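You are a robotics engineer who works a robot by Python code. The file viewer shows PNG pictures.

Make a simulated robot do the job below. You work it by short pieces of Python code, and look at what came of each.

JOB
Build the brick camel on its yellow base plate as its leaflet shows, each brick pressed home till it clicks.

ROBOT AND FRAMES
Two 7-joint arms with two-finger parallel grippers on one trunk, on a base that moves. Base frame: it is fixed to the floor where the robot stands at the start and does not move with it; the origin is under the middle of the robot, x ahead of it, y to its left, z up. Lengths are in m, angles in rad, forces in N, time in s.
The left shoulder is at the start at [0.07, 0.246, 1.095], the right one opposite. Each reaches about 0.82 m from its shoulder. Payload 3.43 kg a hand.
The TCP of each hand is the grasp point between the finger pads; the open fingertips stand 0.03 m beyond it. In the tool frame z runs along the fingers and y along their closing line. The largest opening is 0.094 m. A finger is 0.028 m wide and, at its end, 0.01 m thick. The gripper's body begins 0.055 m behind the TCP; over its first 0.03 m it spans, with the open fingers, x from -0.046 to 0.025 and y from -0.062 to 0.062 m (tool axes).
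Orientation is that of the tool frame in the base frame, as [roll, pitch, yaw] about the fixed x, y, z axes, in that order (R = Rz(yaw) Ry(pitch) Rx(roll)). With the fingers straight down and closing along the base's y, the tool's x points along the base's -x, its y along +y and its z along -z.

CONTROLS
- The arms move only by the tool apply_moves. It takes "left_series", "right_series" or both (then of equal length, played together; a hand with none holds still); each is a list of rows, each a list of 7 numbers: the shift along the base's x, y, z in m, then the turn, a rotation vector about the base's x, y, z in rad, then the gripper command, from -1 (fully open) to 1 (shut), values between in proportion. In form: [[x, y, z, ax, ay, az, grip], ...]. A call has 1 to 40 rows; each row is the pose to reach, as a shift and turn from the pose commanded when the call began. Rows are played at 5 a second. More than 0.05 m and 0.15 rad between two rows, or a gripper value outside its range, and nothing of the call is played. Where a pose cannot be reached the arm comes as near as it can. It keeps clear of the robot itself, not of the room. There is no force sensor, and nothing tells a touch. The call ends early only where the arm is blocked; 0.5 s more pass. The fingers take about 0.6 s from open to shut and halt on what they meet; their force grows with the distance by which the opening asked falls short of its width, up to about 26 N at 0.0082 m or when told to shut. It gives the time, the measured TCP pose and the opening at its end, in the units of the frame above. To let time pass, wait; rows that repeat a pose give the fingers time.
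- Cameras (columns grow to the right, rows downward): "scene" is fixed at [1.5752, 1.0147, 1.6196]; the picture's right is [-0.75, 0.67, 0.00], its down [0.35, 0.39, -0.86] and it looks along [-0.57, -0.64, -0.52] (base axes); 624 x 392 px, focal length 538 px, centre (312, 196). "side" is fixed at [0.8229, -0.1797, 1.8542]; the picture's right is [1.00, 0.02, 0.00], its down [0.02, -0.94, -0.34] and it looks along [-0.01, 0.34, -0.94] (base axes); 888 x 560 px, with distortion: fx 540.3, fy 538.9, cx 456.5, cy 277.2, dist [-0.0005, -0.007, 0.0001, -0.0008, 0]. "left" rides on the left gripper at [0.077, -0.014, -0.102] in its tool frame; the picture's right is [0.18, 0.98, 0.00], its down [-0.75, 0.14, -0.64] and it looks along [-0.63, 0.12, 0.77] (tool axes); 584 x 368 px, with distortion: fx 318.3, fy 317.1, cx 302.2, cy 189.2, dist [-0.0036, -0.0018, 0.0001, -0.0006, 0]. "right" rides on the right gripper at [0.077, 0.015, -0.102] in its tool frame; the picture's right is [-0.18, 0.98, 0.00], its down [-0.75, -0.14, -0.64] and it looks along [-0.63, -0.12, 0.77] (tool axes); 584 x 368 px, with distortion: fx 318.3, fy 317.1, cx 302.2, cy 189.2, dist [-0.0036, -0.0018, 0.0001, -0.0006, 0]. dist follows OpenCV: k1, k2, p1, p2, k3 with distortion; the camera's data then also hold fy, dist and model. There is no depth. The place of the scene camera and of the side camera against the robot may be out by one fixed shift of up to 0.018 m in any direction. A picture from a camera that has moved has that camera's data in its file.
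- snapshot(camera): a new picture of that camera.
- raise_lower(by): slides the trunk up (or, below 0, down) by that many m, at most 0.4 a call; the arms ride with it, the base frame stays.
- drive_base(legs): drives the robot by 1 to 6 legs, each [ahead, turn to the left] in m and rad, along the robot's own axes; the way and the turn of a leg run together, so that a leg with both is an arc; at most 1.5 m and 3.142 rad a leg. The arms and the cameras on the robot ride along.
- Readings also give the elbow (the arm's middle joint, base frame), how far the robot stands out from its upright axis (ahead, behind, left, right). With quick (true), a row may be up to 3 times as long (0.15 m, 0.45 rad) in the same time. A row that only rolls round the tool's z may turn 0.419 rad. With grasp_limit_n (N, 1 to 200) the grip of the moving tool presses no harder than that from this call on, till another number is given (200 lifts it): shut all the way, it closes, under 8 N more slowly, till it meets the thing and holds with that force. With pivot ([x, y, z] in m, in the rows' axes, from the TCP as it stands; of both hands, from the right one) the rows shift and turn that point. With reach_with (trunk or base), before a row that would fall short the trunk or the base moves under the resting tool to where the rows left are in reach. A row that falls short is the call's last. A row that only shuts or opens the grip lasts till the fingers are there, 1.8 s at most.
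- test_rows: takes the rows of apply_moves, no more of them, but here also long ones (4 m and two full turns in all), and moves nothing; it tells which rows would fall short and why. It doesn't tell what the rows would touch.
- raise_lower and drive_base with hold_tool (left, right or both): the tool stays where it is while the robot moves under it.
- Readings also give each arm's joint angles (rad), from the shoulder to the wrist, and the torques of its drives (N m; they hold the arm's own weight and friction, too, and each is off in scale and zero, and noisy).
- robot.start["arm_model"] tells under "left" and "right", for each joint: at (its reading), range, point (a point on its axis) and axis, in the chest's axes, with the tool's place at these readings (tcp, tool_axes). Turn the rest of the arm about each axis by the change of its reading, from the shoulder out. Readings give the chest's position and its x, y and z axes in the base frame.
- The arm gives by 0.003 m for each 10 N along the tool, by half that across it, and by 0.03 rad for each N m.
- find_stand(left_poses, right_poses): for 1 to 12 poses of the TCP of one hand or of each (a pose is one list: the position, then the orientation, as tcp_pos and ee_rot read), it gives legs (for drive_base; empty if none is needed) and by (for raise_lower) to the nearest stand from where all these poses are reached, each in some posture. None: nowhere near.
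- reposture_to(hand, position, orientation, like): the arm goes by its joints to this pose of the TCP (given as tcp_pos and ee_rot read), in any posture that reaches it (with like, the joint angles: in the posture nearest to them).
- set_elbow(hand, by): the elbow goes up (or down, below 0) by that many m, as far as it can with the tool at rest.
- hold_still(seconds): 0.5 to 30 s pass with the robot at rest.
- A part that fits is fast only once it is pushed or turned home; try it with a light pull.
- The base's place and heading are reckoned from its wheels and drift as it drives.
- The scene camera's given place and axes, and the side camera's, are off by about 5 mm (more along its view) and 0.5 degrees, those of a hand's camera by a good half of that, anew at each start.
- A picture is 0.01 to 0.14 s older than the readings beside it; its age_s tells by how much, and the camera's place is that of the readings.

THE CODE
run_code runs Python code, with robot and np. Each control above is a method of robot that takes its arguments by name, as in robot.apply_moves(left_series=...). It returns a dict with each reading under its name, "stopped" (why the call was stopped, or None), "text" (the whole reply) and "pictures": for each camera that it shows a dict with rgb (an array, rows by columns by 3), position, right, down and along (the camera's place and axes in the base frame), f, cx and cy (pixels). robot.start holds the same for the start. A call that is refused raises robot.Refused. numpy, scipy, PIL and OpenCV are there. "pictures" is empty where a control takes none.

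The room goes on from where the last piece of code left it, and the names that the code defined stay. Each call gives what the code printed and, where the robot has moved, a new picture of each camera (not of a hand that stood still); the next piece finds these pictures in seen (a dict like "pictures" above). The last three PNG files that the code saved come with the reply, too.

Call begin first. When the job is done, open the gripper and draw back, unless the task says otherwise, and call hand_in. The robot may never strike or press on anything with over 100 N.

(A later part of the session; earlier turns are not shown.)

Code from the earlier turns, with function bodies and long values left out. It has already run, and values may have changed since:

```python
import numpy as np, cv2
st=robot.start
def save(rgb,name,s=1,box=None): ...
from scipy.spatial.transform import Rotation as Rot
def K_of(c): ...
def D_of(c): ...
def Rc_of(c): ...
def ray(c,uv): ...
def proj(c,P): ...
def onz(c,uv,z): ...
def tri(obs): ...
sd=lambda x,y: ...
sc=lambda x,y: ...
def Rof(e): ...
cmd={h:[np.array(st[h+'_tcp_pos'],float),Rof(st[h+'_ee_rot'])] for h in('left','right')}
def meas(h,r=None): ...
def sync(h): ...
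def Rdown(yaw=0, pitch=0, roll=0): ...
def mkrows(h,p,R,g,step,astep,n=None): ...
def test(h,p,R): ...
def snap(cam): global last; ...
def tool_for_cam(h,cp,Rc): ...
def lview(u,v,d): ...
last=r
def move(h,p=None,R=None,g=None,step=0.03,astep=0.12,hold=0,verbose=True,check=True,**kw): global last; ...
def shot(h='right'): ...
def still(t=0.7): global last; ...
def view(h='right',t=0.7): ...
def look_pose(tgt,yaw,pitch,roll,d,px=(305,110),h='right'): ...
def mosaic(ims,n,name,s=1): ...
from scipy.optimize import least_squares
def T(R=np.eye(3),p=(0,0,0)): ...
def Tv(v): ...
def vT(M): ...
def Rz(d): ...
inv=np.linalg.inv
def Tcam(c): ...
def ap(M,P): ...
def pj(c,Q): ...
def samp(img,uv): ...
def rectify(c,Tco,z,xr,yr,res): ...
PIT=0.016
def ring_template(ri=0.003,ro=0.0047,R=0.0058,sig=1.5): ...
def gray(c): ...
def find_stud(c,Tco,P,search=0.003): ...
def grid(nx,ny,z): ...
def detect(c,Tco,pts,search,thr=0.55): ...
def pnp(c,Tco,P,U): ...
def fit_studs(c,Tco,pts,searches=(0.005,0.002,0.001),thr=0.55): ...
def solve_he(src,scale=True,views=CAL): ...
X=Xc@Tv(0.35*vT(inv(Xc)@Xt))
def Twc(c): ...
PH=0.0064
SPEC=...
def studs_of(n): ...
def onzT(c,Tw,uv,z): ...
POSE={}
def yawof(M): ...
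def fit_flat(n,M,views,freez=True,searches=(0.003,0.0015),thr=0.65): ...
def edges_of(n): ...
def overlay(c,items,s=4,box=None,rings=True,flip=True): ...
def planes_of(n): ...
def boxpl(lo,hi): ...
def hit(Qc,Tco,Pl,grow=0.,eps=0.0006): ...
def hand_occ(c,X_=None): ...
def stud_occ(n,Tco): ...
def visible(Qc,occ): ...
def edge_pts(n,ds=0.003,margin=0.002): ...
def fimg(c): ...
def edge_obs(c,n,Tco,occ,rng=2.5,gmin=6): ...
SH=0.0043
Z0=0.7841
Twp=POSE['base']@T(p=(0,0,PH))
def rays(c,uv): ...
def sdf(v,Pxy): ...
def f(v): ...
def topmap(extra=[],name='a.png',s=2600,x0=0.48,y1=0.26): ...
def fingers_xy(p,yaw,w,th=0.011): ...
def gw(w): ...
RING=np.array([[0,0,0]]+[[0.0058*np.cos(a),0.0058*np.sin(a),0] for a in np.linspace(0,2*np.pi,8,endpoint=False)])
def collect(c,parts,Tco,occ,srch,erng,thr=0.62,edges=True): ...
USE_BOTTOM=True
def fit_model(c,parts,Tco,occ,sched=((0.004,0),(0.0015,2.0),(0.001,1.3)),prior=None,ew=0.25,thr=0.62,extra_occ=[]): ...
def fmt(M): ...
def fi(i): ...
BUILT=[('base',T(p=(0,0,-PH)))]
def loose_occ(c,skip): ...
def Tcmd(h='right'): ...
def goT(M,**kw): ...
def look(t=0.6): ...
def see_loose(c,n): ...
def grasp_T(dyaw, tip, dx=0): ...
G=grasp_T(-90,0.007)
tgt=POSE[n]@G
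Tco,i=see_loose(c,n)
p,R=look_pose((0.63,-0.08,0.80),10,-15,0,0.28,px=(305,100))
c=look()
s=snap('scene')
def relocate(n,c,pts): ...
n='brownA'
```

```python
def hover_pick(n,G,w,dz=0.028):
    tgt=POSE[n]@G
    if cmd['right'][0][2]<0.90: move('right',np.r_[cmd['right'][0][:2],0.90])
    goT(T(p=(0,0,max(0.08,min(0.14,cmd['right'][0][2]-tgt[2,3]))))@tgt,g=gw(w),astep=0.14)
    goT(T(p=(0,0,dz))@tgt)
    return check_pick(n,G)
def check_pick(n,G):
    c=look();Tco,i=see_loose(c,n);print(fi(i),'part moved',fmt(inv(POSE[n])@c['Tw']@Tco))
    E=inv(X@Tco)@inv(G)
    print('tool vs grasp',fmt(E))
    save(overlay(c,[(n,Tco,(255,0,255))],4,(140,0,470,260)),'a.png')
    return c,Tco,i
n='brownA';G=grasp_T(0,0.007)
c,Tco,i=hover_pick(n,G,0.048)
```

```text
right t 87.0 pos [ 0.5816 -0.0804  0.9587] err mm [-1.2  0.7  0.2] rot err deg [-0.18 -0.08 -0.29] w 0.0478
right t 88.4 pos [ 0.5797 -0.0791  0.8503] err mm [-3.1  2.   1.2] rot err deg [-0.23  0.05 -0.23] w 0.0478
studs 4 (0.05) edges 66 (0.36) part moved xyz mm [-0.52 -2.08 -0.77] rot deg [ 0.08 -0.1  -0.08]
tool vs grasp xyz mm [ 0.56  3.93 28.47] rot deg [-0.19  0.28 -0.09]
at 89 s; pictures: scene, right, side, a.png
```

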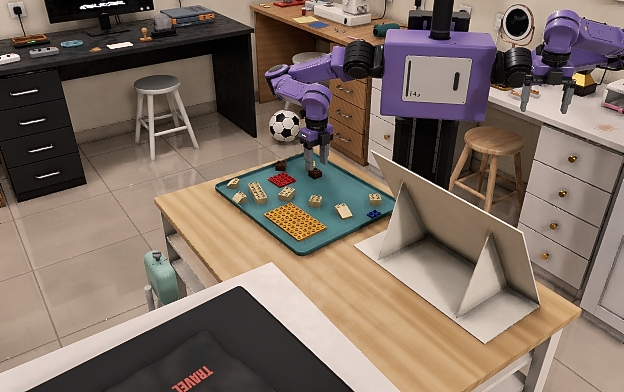

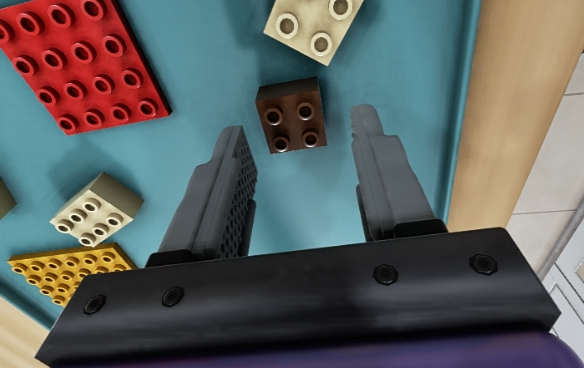

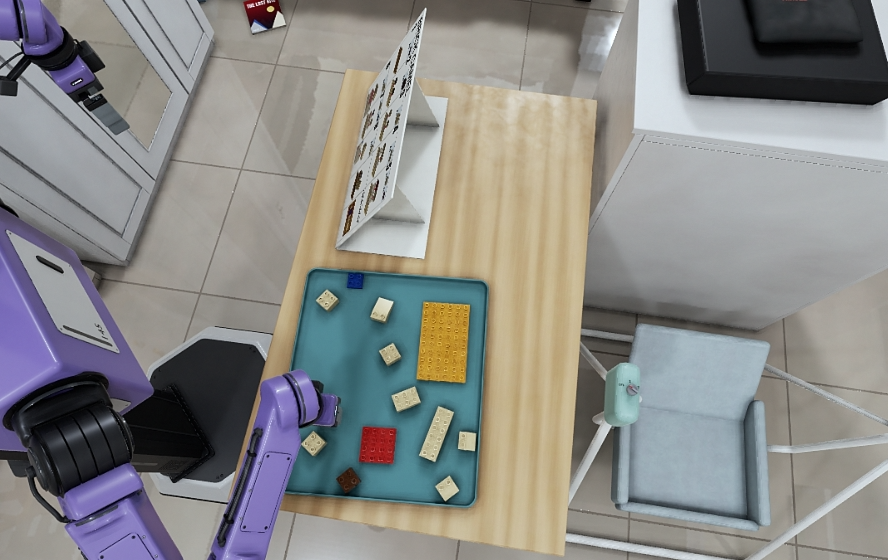

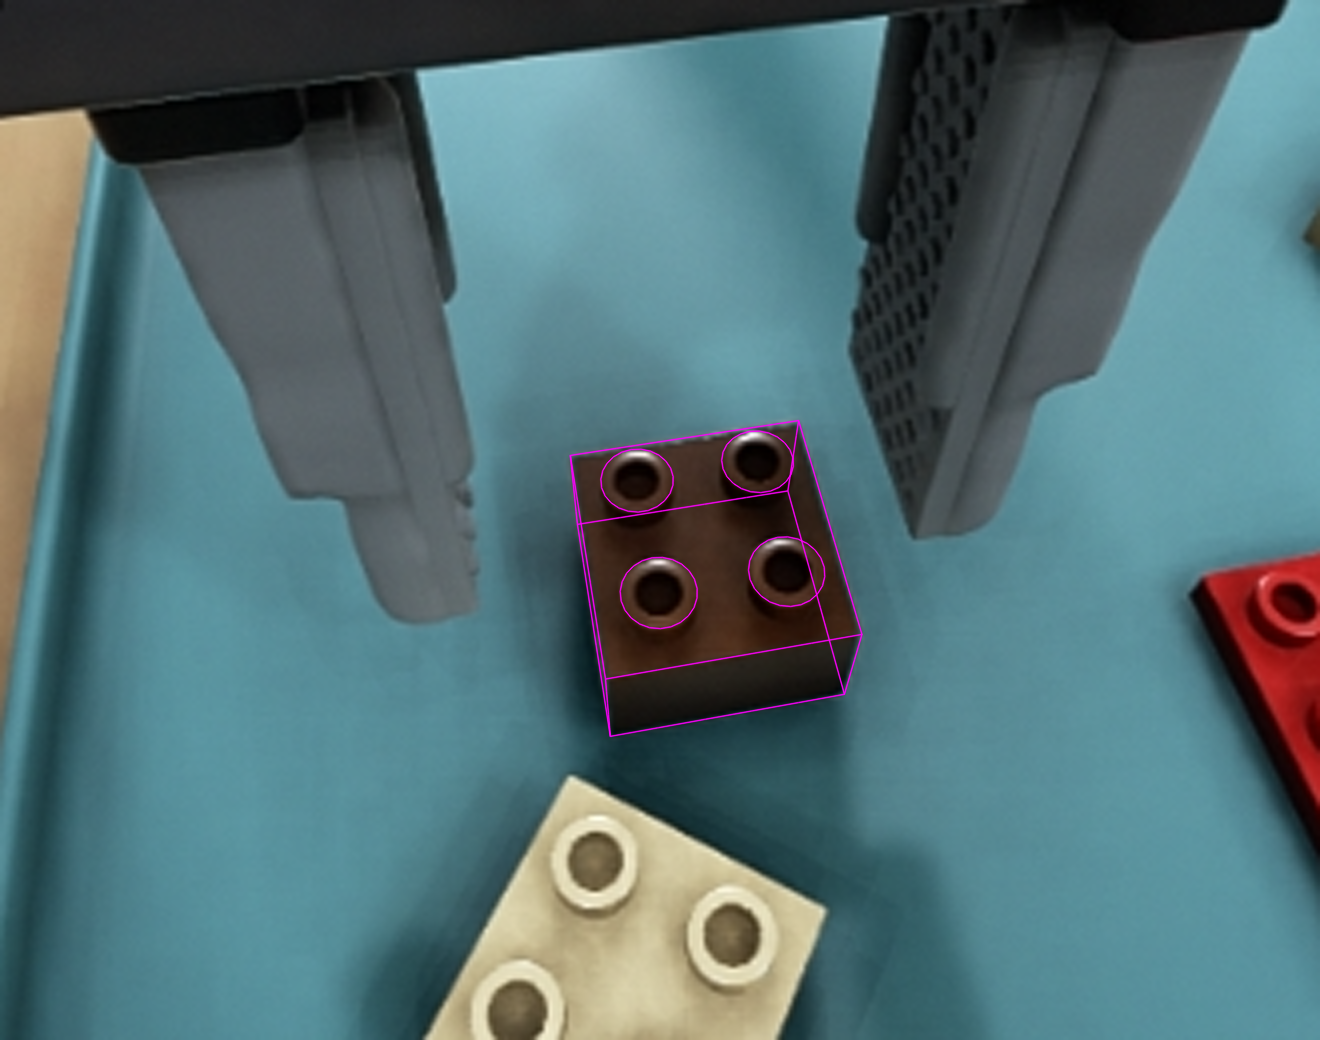

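```python
def servo_to(Tco,Gdes,gain=1.0,rot=True,**kw):
    # Tco: object in camera; Gdes: wanted tool pose in the object's frame
    D=X@Tco@Gdes   # wanted tool pose in the present tool frame
    v=vT(D)*gain
    if not rot: v[3:]=0
    return goT(Tcmd()@Tv(v),**kw)
servo_to(Tco,T(p=(0,0,0.02))@G)
POSE[n]=c['Tw']@Tco
c,Tco,i=check_pick(n,G)
servo_to(Tco,G,step=0.008)
c,Tco,i=check_pick(n,G)
```

```text
right t 89.6 pos [ 0.584  -0.0806  0.8402] err mm [-2.8  1.5 -0.4] rot err deg [-0.1   0.2  -0.33] w 0.0478
studs 4 (0.08) edges 58 (0.20) part moved xyz mm [ 0.7   0.34 -0.07] rot deg [ 0.05 -0.18  0.19]
tool vs grasp xyz mm [-0.38 -0.82 19.44] rot deg [ 0.19 -0.02 -0.21]
right t 91.2 pos [ 0.5838 -0.0803  0.8225] err mm [-2.1  1.2  1.3] rot err deg [0.37 0.01 0.04] w 0.0478
studs 4 (0.05) edges 57 (0.20) part moved xyz mm [-0.14  1.37  0.01] rot deg [ 0.05 -0.21  0.16]
tool vs grasp xyz mm [ 0.48 -1.98  1.63] rot deg [-0.27 -0.32  0.25]
at 92 s; pictures: scene, right, side, a.png
```

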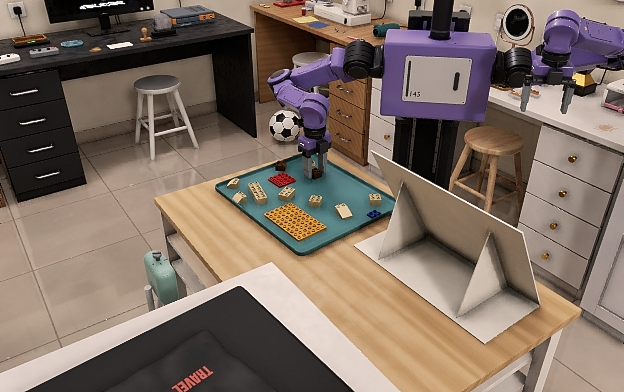

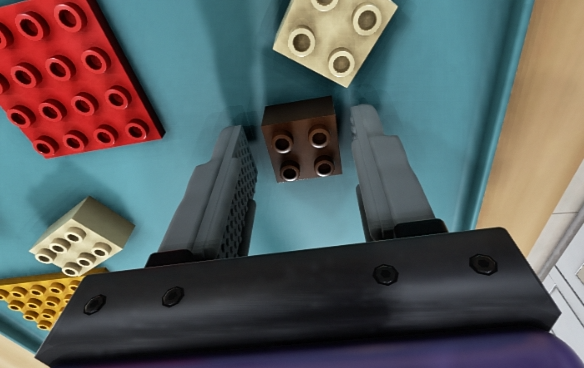

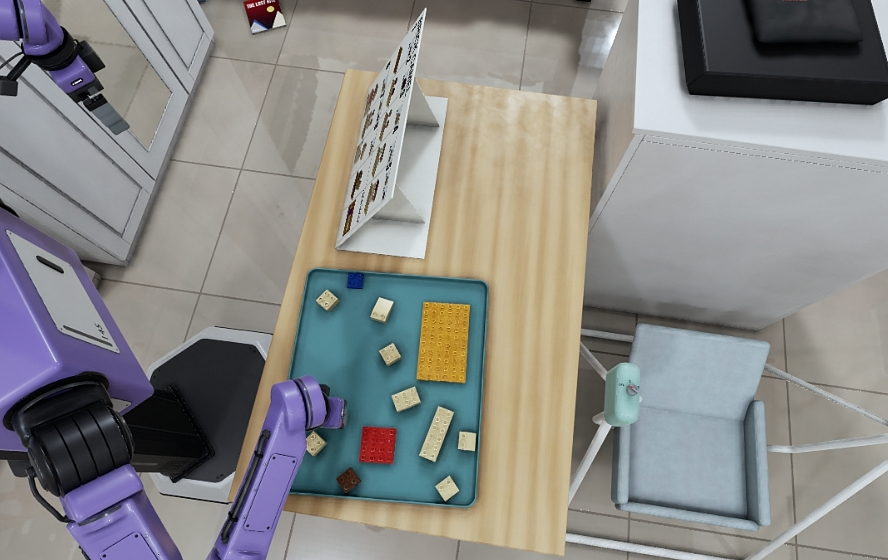

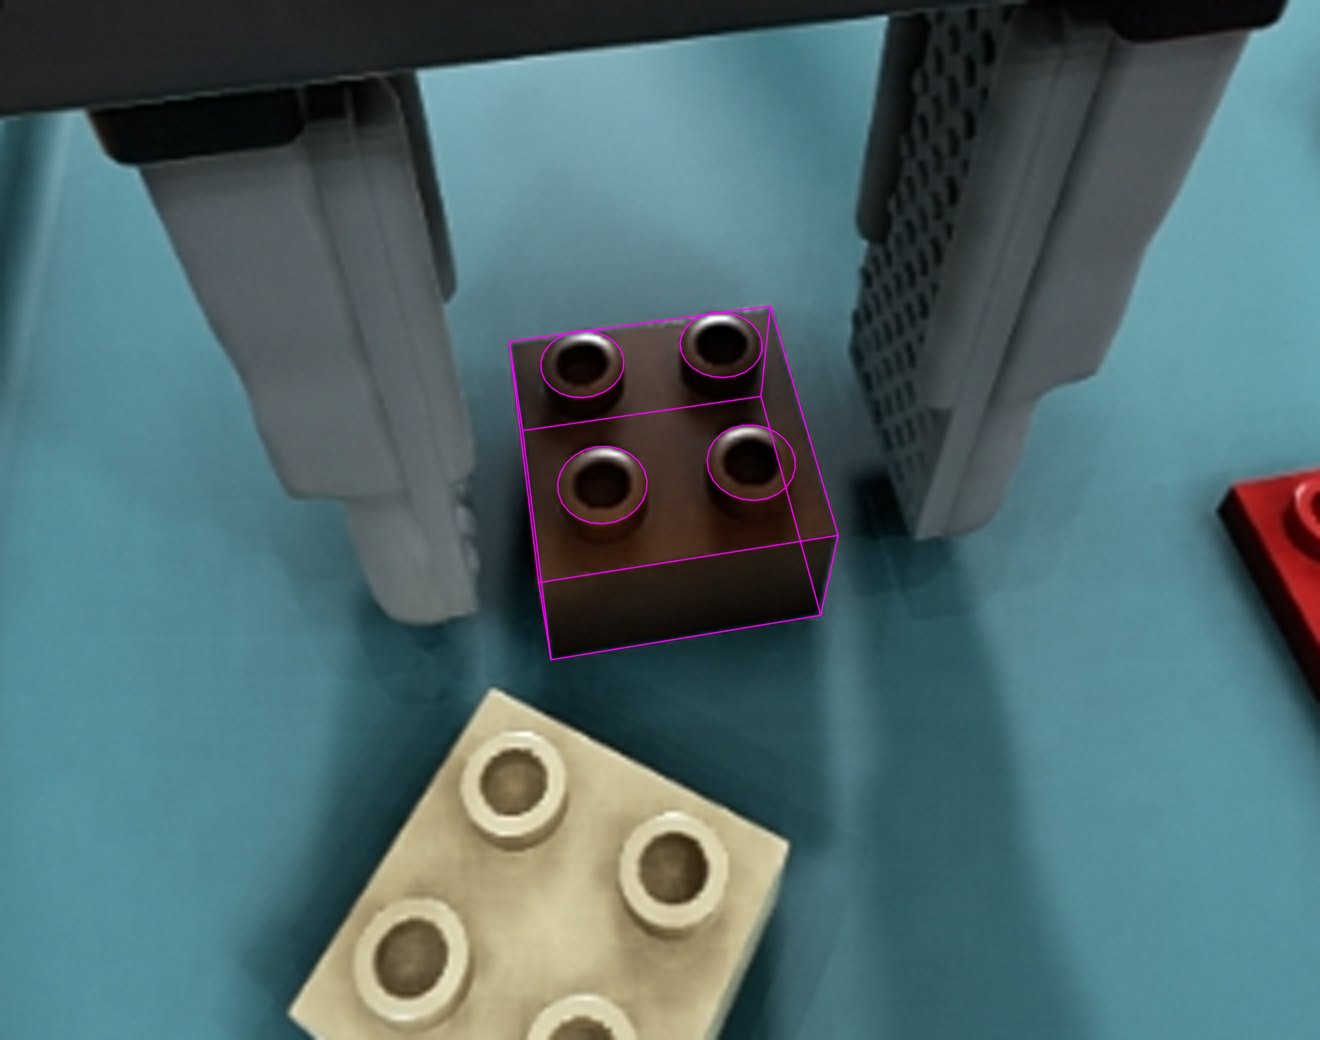

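```python
servo_to(Tco,G,rot=False)
c,Tco,i=check_pick(n,G)
def see_held(c,n,H0,prior=(2,1,2,1,2,1)):
    # H: part in the tool frame
    Tco,i=fit_model(c,[(n,np.eye(4))],inv(X)@H0,hand_occ(c),prior=prior,sched=((0.003,0),(0.0015,1.8),(0.001,1.2)))
    return X@Tco,i
move('right',g=gw(0.036));move('right',g=1.0,hold=1)
H=X@Tco;H[1,3]=0
c=look();H,i=see_held(c,n,H);print(fi(i),'held vs nominal',fmt(G@H))
move('right',cmd['right'][0]+[0,0,0.05],step=0.015)
c=look();H,i=see_held(c,n,H);print(fi(i),'held vs nominal',fmt(G@H))
save(overlay(c,[(n,inv(X)@H,(255,0,255))],6,(190,50,420,230)),'a.png')
```

```text
right t 92.3 pos [ 0.583  -0.0825  0.8208] err mm [-1.  -0.8  1.2] rot err deg [ 0.36 -0.11  0.04] w 0.0478
studs 4 (0.06) edges 69 (0.16) part moved xyz mm [1.01 0.82 0.37] rot deg [ 0.03 -0.18  0.19]
tool vs grasp xyz mm [-0.41  0.09 -0.58] rot deg [-0.22 -0.27  0.24]
right t 93.4 pos [ 0.5828 -0.0824  0.8205] err mm [-1.2 -0.7  0.9] rot err deg [0.37 0.01 0.04] w 0.0356
right t 94.2 pos [ 0.5829 -0.0824  0.8205] err mm [-1.1 -0.7  0.9] rot err deg [0.31 0.01 0.04] w 0.0305
studs 2 (0.05) edges 29 (0.14) held vs nominal xyz mm [ 0.67  0.04 -0.01] rot deg [-0.02  0.45  0.12]
right t 96.1 pos [ 0.5829 -0.081   0.8702] err mm [-1.1  0.7  0.6] rot err deg [0.31 0.01 0.04] w 0.0305
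studs 2 (0.08) edges 30 (0.13) held vs nominal xyz mm [ 0.84  0.04 -0.4 ] rot deg [0.08 0.6  0.24]
at 97 s; pictures: scene, right, side, a.png
```

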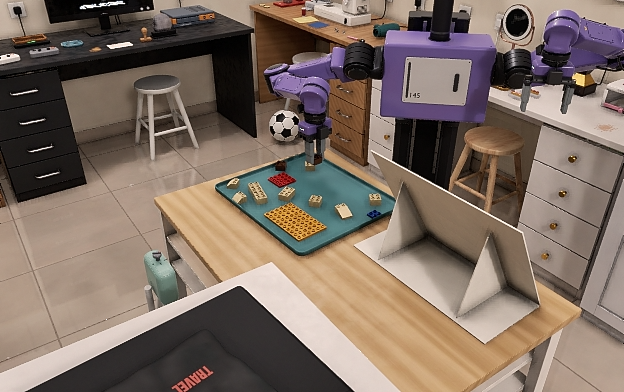

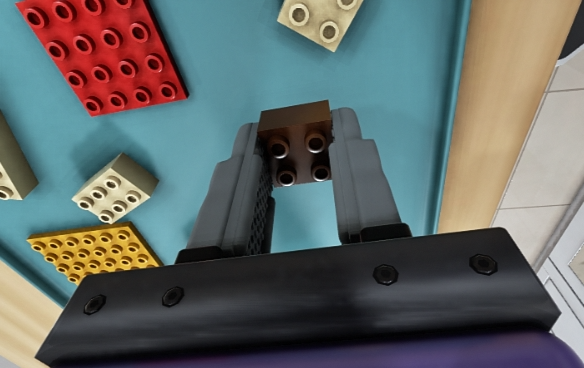

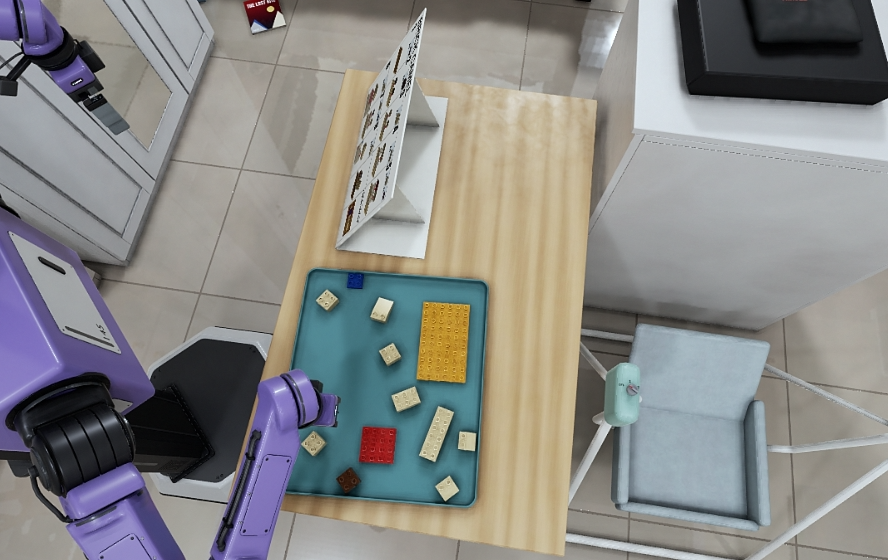

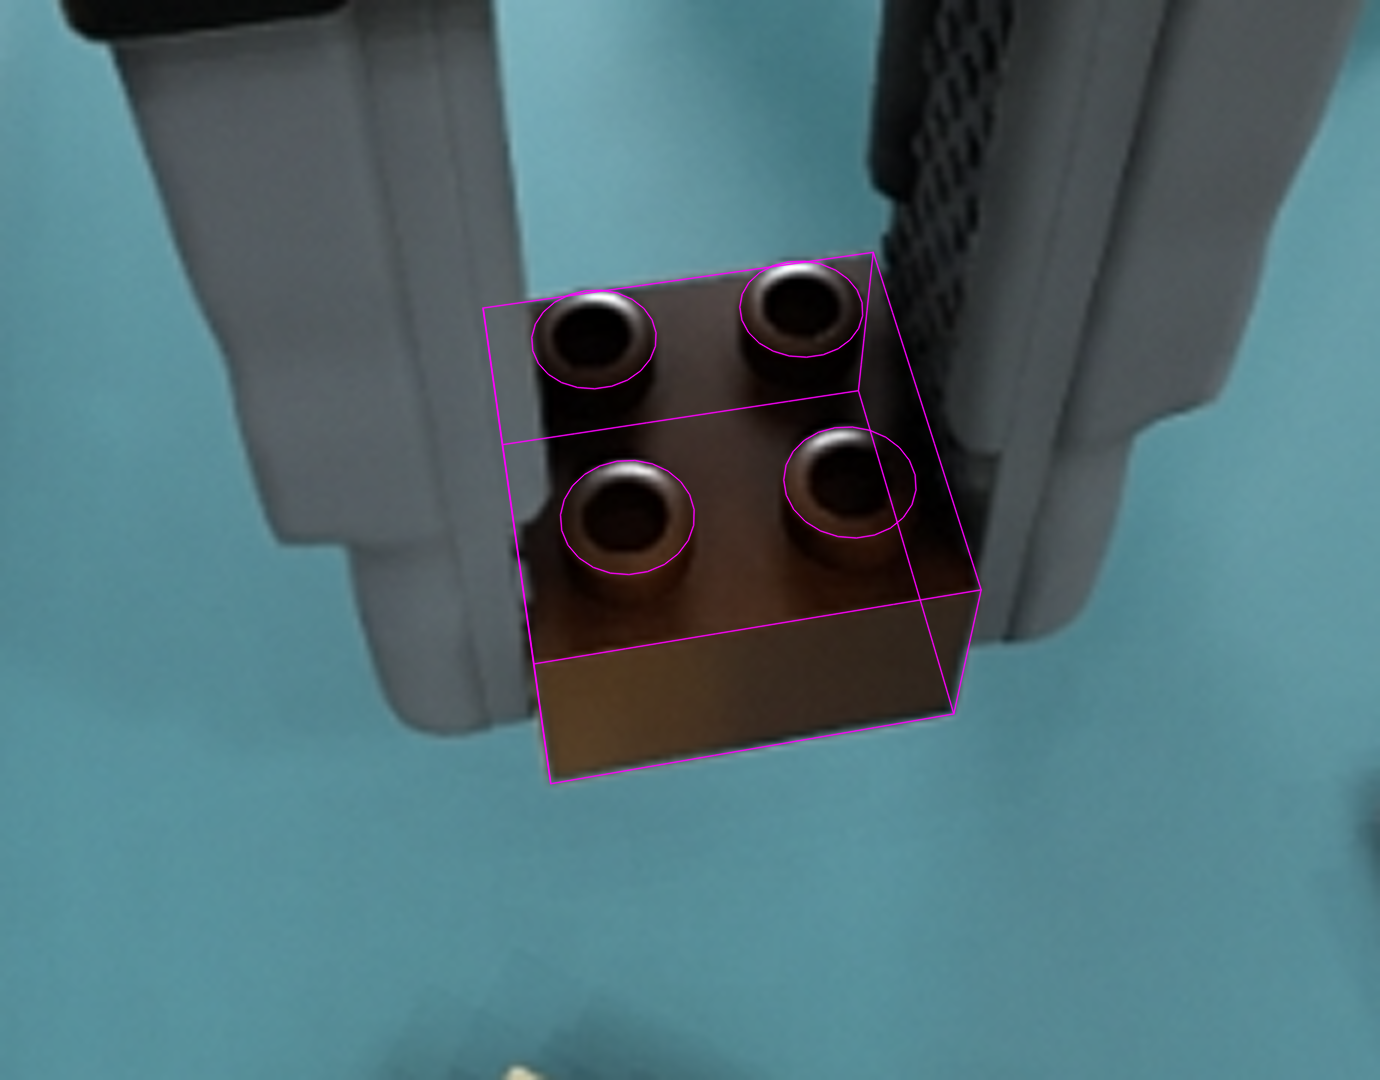

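```python
def slot(col,z,yaw=0): return T(Rz(yaw),[(4.5-col)*PIT,0,z])
def see_struct(c,held=None,sched=((0.004,0),(0.0015,0),(0.001,1.3))):
    global Twp
    occ=hand_occ(c)
    if held: occ=occ+[(inv(X)@held[1],planes_of(held[0]))]+stud_occ(held[0],inv(X)@held[1])
    Tcp,i=fit_model(c,BUILT,inv(c['Tw'])@Twp,occ,sched=sched,thr=0.7,ew=0.12)
    return Tcp,i
LOG=[]
def measure(n,S,refit=True,prior=(0.5,0.3,0.5,0.3,0.4,0.3),pic=False,t=0.6):
    global H,c,Tcp
    c=look(t)
    i2=None
    if refit: H,i2=see_held(c,n,H,prior)
    Tcp,i=see_struct(c,(n,H))
    E=inv(S)@inv(Tcp)@inv(X)@H
    Tpt=inv(X@Tcp)
    dev=(Twp@Tpt)[:3,3]-cmd['right'][0]
    LOG.append((Tcmd(),Twp@Tpt,c['tau'],c['q']))
    print('  part-slot',fmt(E),'| tool-cmd',np.round(Twp[:3,:3].T@dev*1000,1),'|',fi(i),'| held',fi(i2) if i2 else '', 'w',c['w'])
    if pic: save(overlay(c,[(n,inv(X)@H,(255,0,255))]+[(m,Tcp@M,(0,255,255)) for m,M in BUILT],5,(150,0,450,240)),pic if isinstance(pic,str) else 'a.png')
    return E
def align(S,off,gain=1.0,rot=True,**kw):
    # move so that the held part comes to the slot shifted by off (plate axes)
    return servo_to(Tcp,T(p=off)@S@inv(H),gain=gain,rot=rot,verbose=False,**kw)
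H,i=see_held(c,n,inv(G)@T(p=(0.0005,0,0)),prior=(0.5,0.3,0.5,0.2,0.2,0.2));print(fmt(G@H))
S=slot(1.5,0)
move('right',cmd['right'][0]+[0,0,0.02])
goT(T(p=(0,0,0.065))@Twp@S@inv(H))
goT(T(p=(0,0,0.02))@Twp@S@inv(H),step=0.015)
E=measure(n,S,refit=False)
align(S,(0,0,0.012));E=measure(n,S,refit=False)
align(S,(0,0,0.008));E=measure(n,S,refit=False,pic=True)
```

```text
xyz mm [0.77 0.01 0.02] rot deg [-0.03  0.15  0.08]
right t 97.5 pos [ 0.5841 -0.0808  0.8897] err mm [0.1 0.9 0.1] rot err deg [0.31 0.01 0.04] w 0.0305
right t 100.1 pos [0.8031 0.115  0.8934] err mm [-1.5 -1.8  0.9] rot err deg [ 0.13 -0.07  0.09] w 0.0305
right t 101.1 pos [0.8038 0.1172 0.8482] err mm [-0.8  0.4  0.7] rot err deg [ 0.13 -0.07  0.15] w 0.0305
  part-slot xyz mm [-0.31  0.46 20.92] rot deg [-0.15 -0.18  0.04] | tool-cmd [-0.4  0.6  0.9] | studs 14 (0.06) edges 48 (0.38) | held  w 0.0305
  part-slot xyz mm [ 0.66 -0.24 11.78] rot deg [ 0.05  0.14 -0.  ] | tool-cmd [0.4 0.3 0.7] | studs 14 (0.07) edges 49 (0.37) | held  w 0.0305
  part-slot xyz mm [-0.16  0.13  7.49] rot deg [0.16 0.22 0.03] | tool-cmd [0.3 0.3 0.2] | studs 15 (0.07) edges 50 (0.28) | held  w 0.0305
at 104 s; pictures: scene, right, side, a.png
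```

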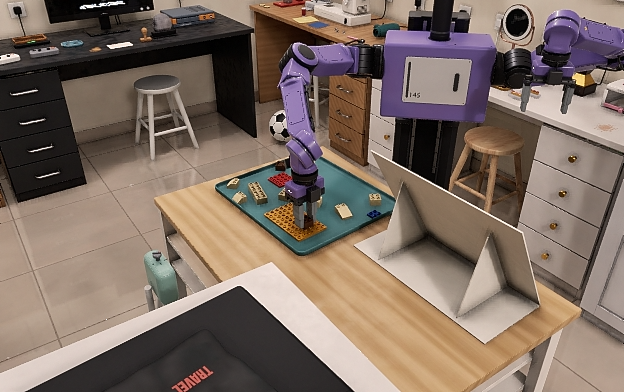

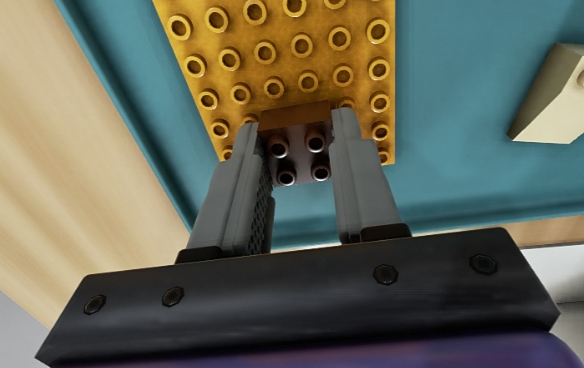

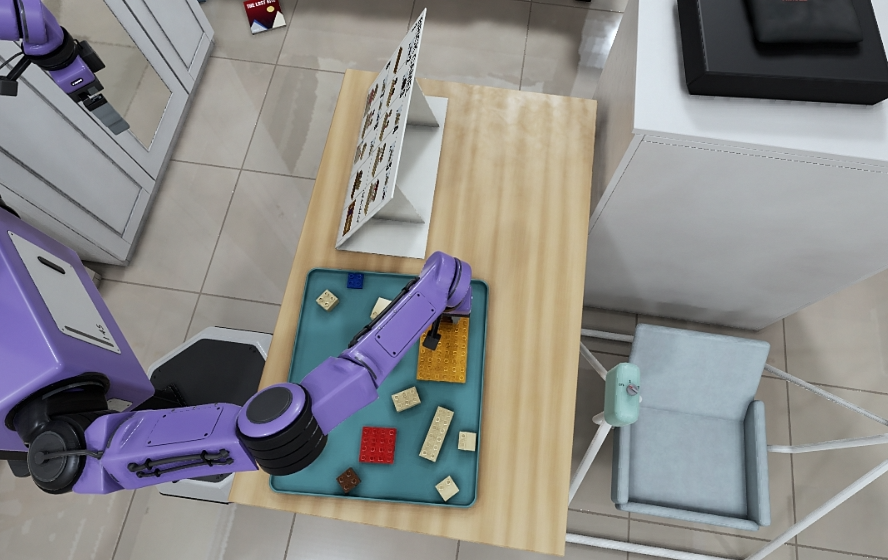

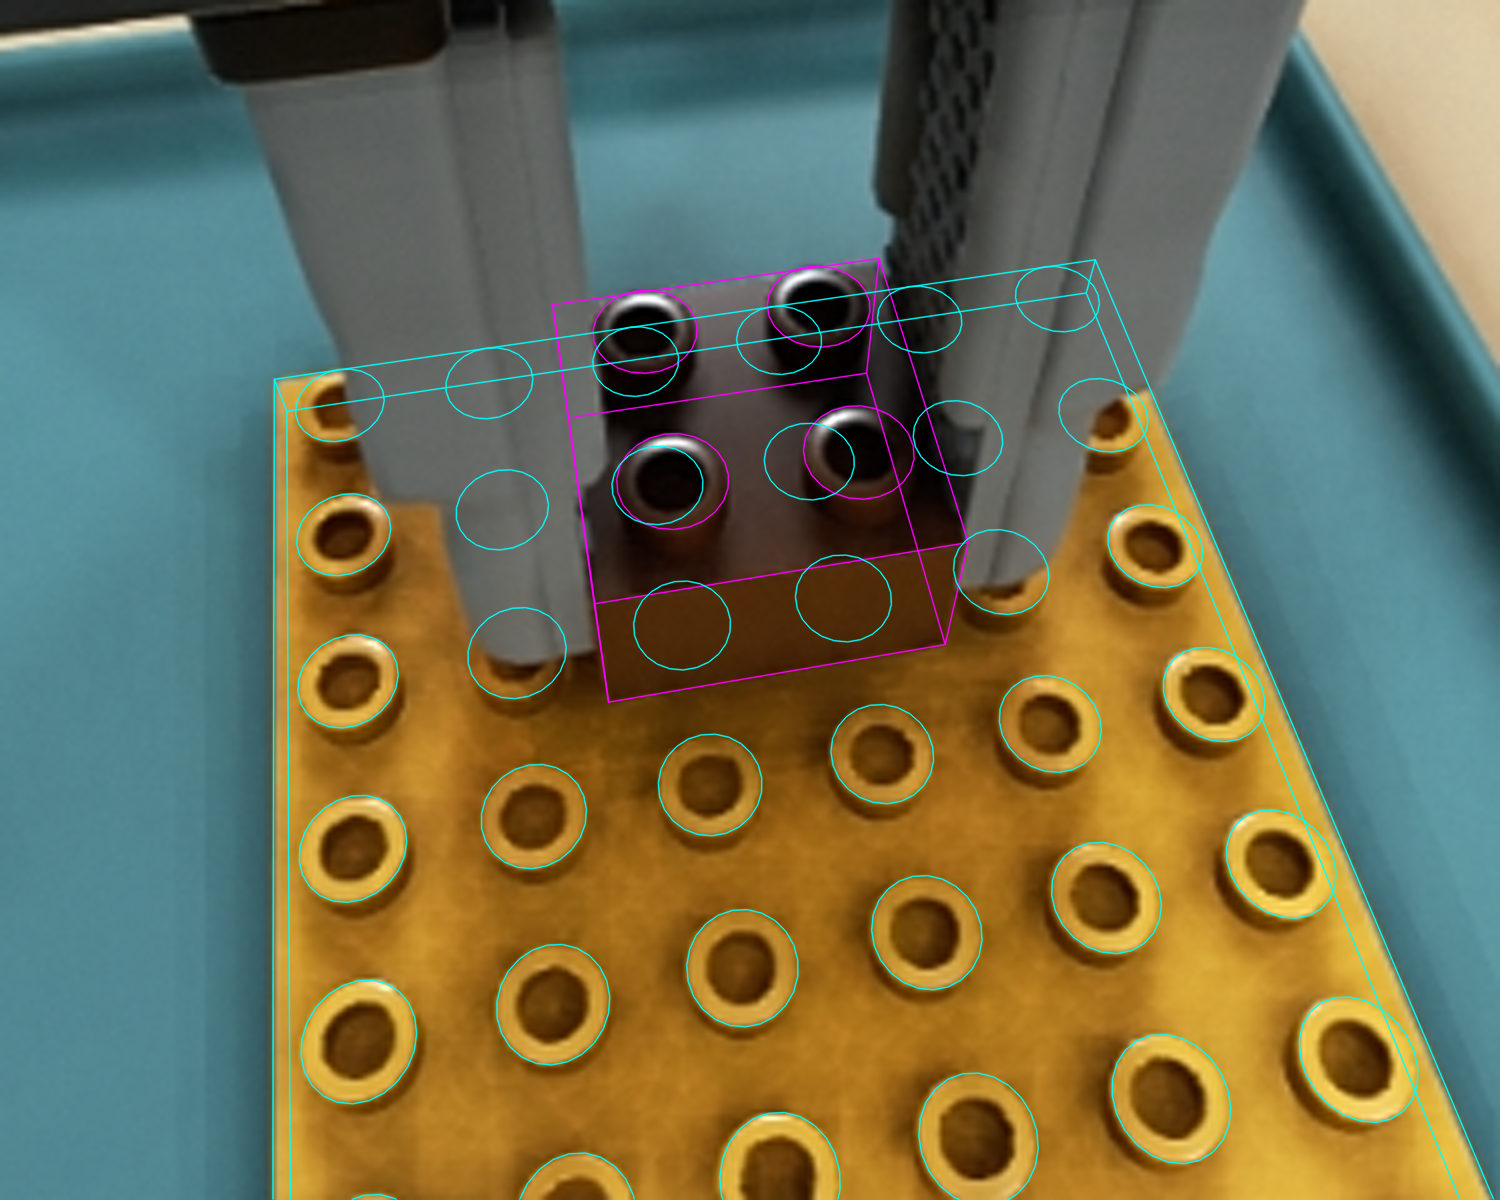

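```python
def down(d,step=0.002,**kw): return move('right',cmd['right'][0]-[0,0,d],step=step,verbose=False,**kw)
for k in range(5):
    down(0.002);E=measure(n,S,refit=(k>0),pic=True);print('   tau',c['tau'])
```

```text
part-slot xyz mm [0.03 0.07 5.38] rot deg [0.05 0.09 0.01] | tool-cmd [0.4 0.3 0.1] | studs 15 (0.07) edges 50 (0.37) | held  w 0.0305
   tau [18.04 -1.64  6.36 -3.64 -0.08  0.    0.03]
  part-slot xyz mm [-0.22  0.33  4.66] rot deg [0.45 0.07 0.18] | tool-cmd [0.5 0.2 0.9] | studs 15 (0.08) edges 50 (0.33) | held studs 3 (0.07) edges 33 (0.25) w 0.0305
   tau [18.1  -1.76  6.37 -3.77 -0.07  0.01  0.04]
  part-slot xyz mm [-0.56  0.07  3.75] rot deg [ 0.41 -0.3   0.21] | tool-cmd [ 0.1 -0.   1.8] | studs 15 (0.08) edges 50 (0.37) | held studs 3 (0.03) edges 34 (0.27) w 0.0305
   tau [16.77 -1.68  5.73 -3.22 -0.11  0.04  0.04]
  part-slot xyz mm [-0.58  0.17  3.74] rot deg [ 0.46 -0.5   0.25] | tool-cmd [-0.   0.1  3.8] | studs 15 (0.08) edges 50 (0.38) | held studs 3 (0.03) edges 31 (0.24) w 0.0305
   tau [14.29 -1.53  4.55 -2.11  0.07 -0.22  0.01]
  part-slot xyz mm [-0.59  0.23  3.73] rot deg [ 0.55 -0.66  0.3 ] | tool-cmd [-0.1  0.1  5.7] | studs 15 (0.08) edges 50 (0.37) | held studs 3 (0.02) edges 32 (0.30) w 0.0305
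   tau [12.28 -1.69  3.67 -1.36  0.13 -0.26  0.02]
at 110 s; pictures: scene, right, side, a.png
```

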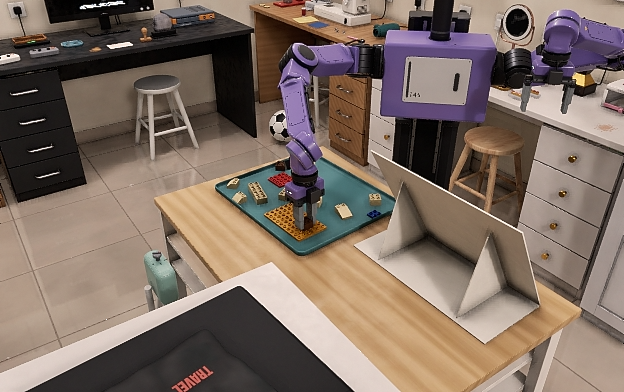

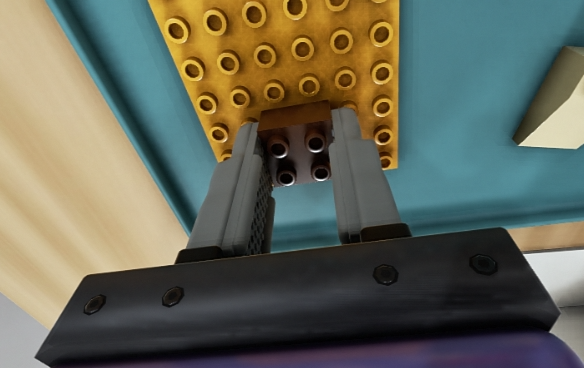

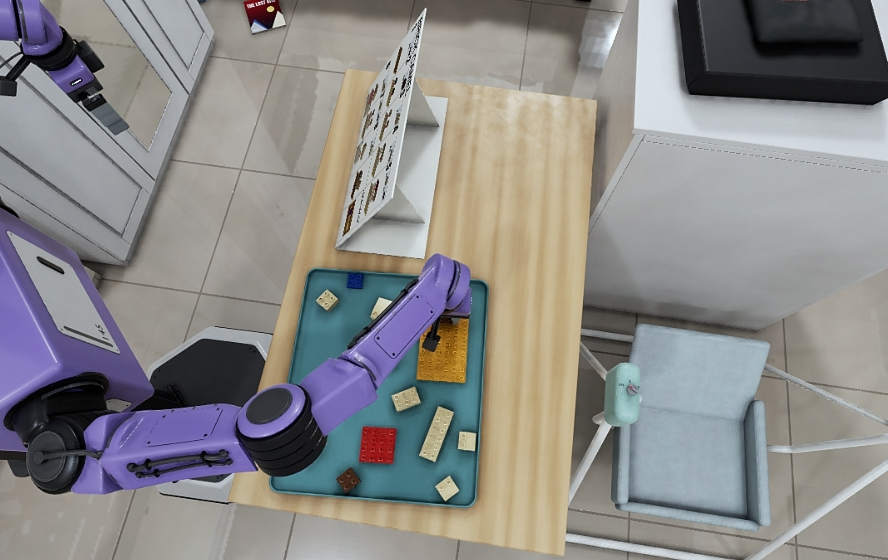

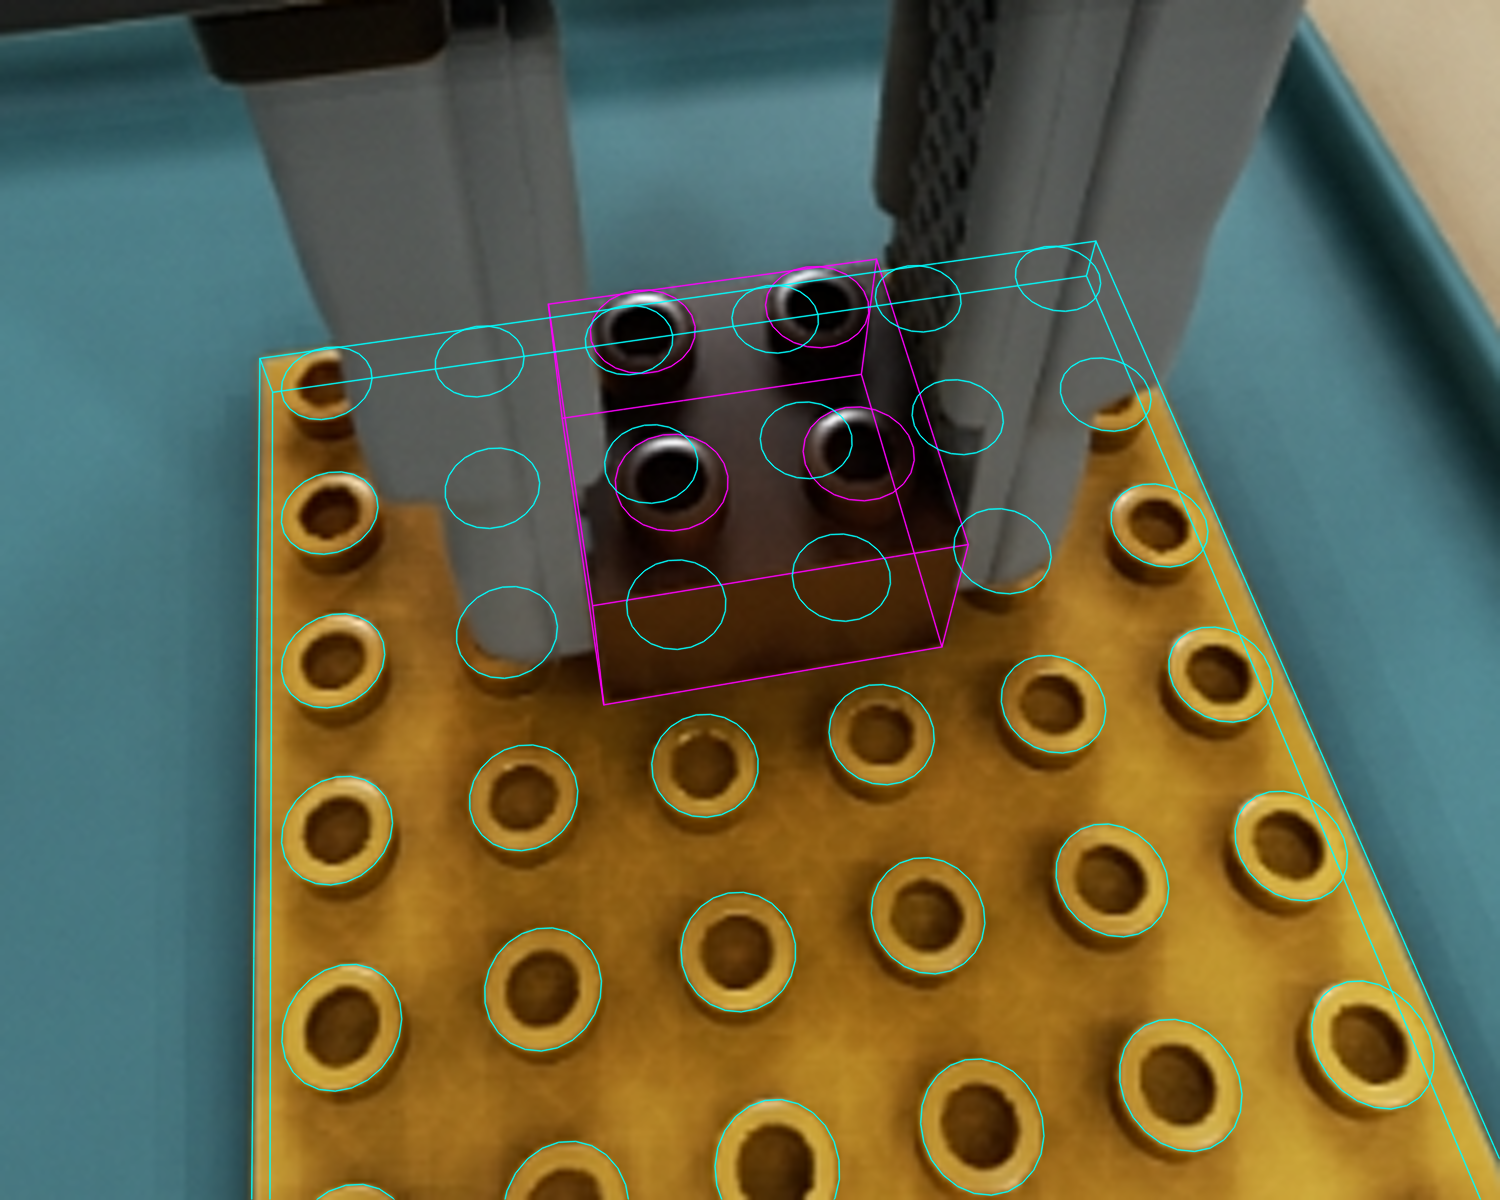

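```python
AM=st['arm_model']['right']
def jac(q):
    M=np.eye(4);ax=[];pt=[]
    for a,p,q0,qq in zip(AM['axis'],AM['point'],AM['at'],q):
        a=np.array(a)/np.linalg.norm(a);p=np.array(p)
        ax.append(M[:3,:3]@a);pt.append(ap(M,p))
        R=Rot.from_rotvec(a*(qq-q0)).as_matrix();M=M@T(R,p-R@p)
    tip=ap(M,np.array(AM['tcp'])+0.03*np.array(AM['tool_axes'])[2])
    Rch=np.array(last['chest axes']).T
    return np.array([Rch@np.cross(a,tip-p) for a,p in zip(ax,pt)])
def force(c,tau0):
    J=jac(c['q']);return -np.linalg.lstsq(J,c['tau']-tau0,rcond=None)[0]
tau0=LOG[-5][2]
for L in LOG[-5:]: print(force({'q':L[3],'tau':L[2]},tau0))
for k in range(6):
    down(0.002);E=measure(n,S,pic=True);print('   F',force(c,tau0))
    if E[2,3]<0.0007: break
```

```text
[-0. -0. -0.]
[-0.3316 -0.2923  0.1259]
[-0.0478 -0.1694  2.4576]
[1.5586 0.7808 6.02  ]
[1.9692 0.5653 9.6248]
  part-slot xyz mm [-0.58  0.26  3.7 ] rot deg [ 0.66 -0.62  0.37] | tool-cmd [-0.1  0.1  7.7] | studs 14 (0.08) edges 50 (0.37) | held studs 3 (0.02) edges 32 (0.22) w 0.0305
   F [ 0.3882 -1.6876 13.4496]
  part-slot xyz mm [-0.59  0.31  3.68] rot deg [ 0.67 -0.81  0.35] | tool-cmd [-0.2  0.2  9.7] | studs 15 (0.08) edges 50 (0.37) | held studs 3 (0.02) edges 33 (0.28) w 0.0305
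   F [ 2.0081 -0.8674 16.5053]
  part-slot xyz mm [-0.64  0.34  3.85] rot deg [ 0.69 -1.02  0.39] | tool-cmd [-0.2  0.2 11.6] | studs 15 (0.09) edges 50 (0.37) | held studs 2 (0.04) edges 31 (0.18) w 0.0305
   F [ 0.7193 -2.7107 21.9881]
  part-slot xyz mm [-0.63  0.35  3.86] rot deg [ 0.73 -1.1   0.48] | tool-cmd [-0.2  0.2 13.6] | studs 15 (0.09) edges 50 (0.37) | held studs 2 (0.03) edges 32 (0.16) w 0.0305
   F [-1.1236 -3.0082 24.1442]
  part-slot xyz mm [-0.61  0.39  3.86] rot deg [ 0.82 -1.15  0.52] | tool-cmd [-0.2  0.2 15.6] | studs 15 (0.09) edges 50 (0.36) | held studs 2 (0.03) edges 33 (0.23) w 0.0305
   F [-0.8847 -2.499  25.578 ]
  part-slot xyz mm [-0.55  0.35  3.71] rot deg [ 0.78 -1.11  0.49] | tool-cmd [-0.2  0.2 17.6] | studs 15 (0.09) edges 50 (0.37) | held studs 3 (0.04) edges 34 (0.19) w 0.0305
   F [-0.8949 -2.9853 29.2243]
at 116 s; pictures: scene, left, side, a.png
```

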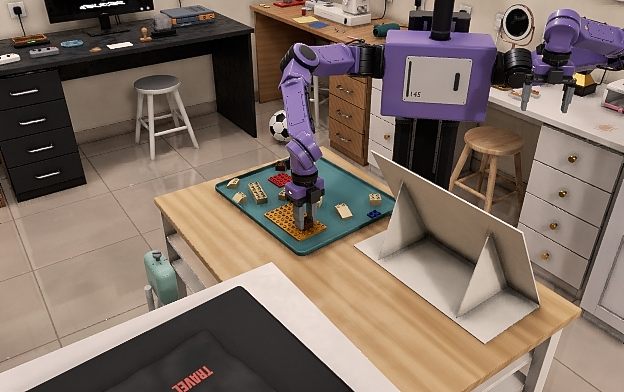

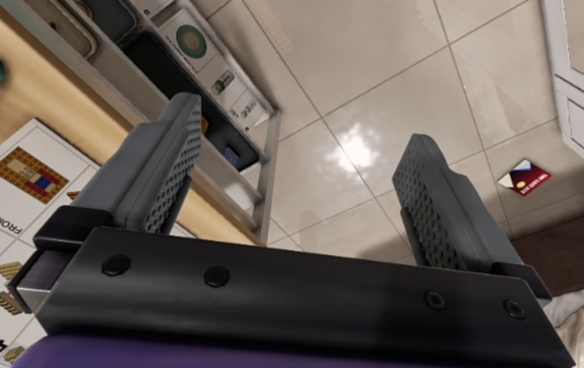

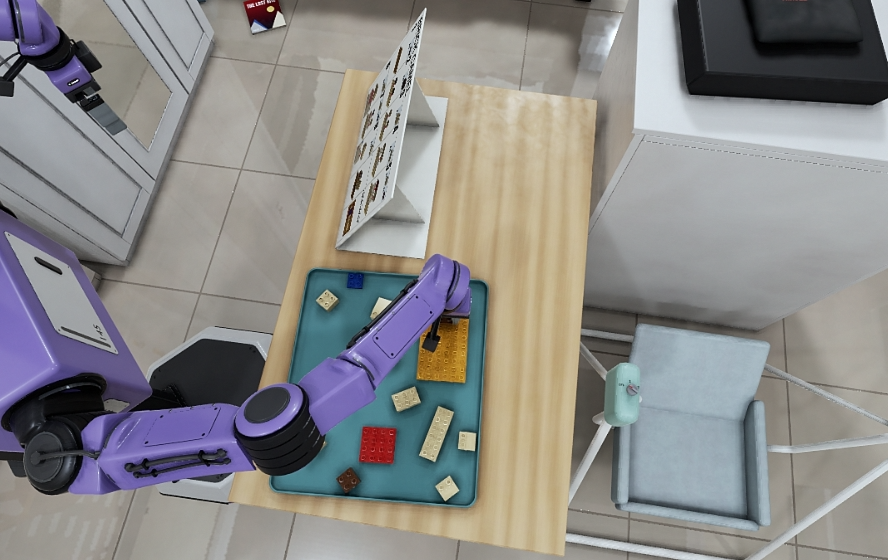

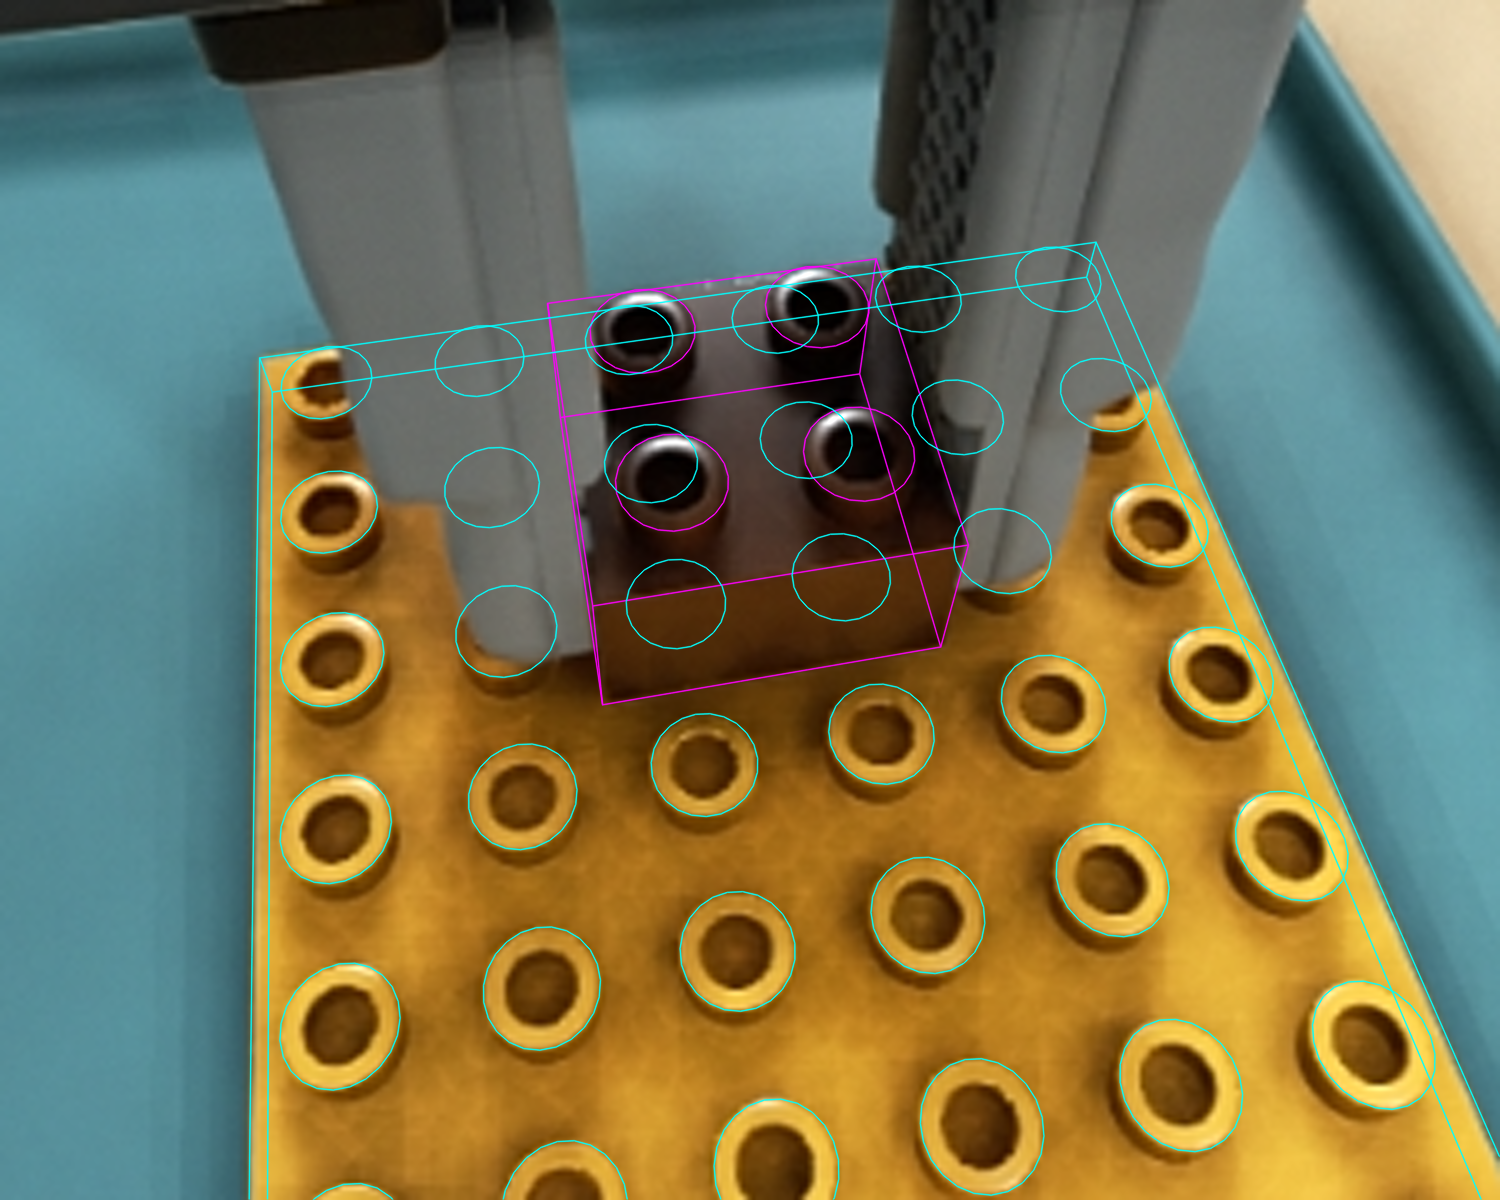

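```python
down(-0.012,step=0.004);E=measure(n,S);print('   F',force(c,tau0))
down(-0.004,step=0.004);E=measure(n,S);print('   F',force(c,tau0))
down(-0.004,step=0.004);E=measure(n,S);print('   F',force(c,tau0))
down(-0.004,step=0.004);E=measure(n,S);print('   F',force(c,tau0))
print(fmt(G@H))
im=np.clip((c['rgb']/255.)**0.55*255,0,255).astype(np.uint8)
cc=dict(c);cc['rgb']=im
save(np.hstack([overlay(cc,[],9,(245,85,345,200)),overlay(cc,[(n,inv(X)@H,(255,0,255))],9,(245,85,345,200))]),'a.png')
```

```text
part-slot xyz mm [-0.54  0.41  3.76] rot deg [ 0.89 -0.64  0.46] | tool-cmd [0.1 0.2 5.6] | studs 15 (0.07) edges 50 (0.37) | held studs 2 (0.04) edges 35 (0.22) w 0.0305
   F [ 0.6115 -1.3929  9.9908]
  part-slot xyz mm [-0.54  0.43  3.8 ] rot deg [ 1.15 -0.45  0.51] | tool-cmd [0.2 0.  1.7] | studs 15 (0.07) edges 50 (0.37) | held studs 2 (0.04) edges 34 (0.21) w 0.0305
   F [ 0.4605 -0.6113  3.3733]
  part-slot xyz mm [-0.52  0.42  6.85] rot deg [ 1.19 -0.4   0.53] | tool-cmd [ 0.3 -0.   0.7] | studs 15 (0.07) edges 50 (0.28) | held studs 2 (0.04) edges 33 (0.21) w 0.0305
   F [ 0.2234 -0.0257  0.3498]
  part-slot xyz mm [-1.79  0.2  10.96] rot deg [ 1.26 -0.32  0.52] | tool-cmd [-1.  -0.2  0.9] | studs 15 (0.09) edges 49 (0.46) | held studs 2 (0.04) edges 31 (0.20) w 0.0305
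   F [-0.2691 -1.0686  0.7137]
xyz mm [0.31 0.75 0.8 ] rot deg [ 1.3  -0.16  0.67]
at 121 s; pictures: scene, right, left, side, a.png
```

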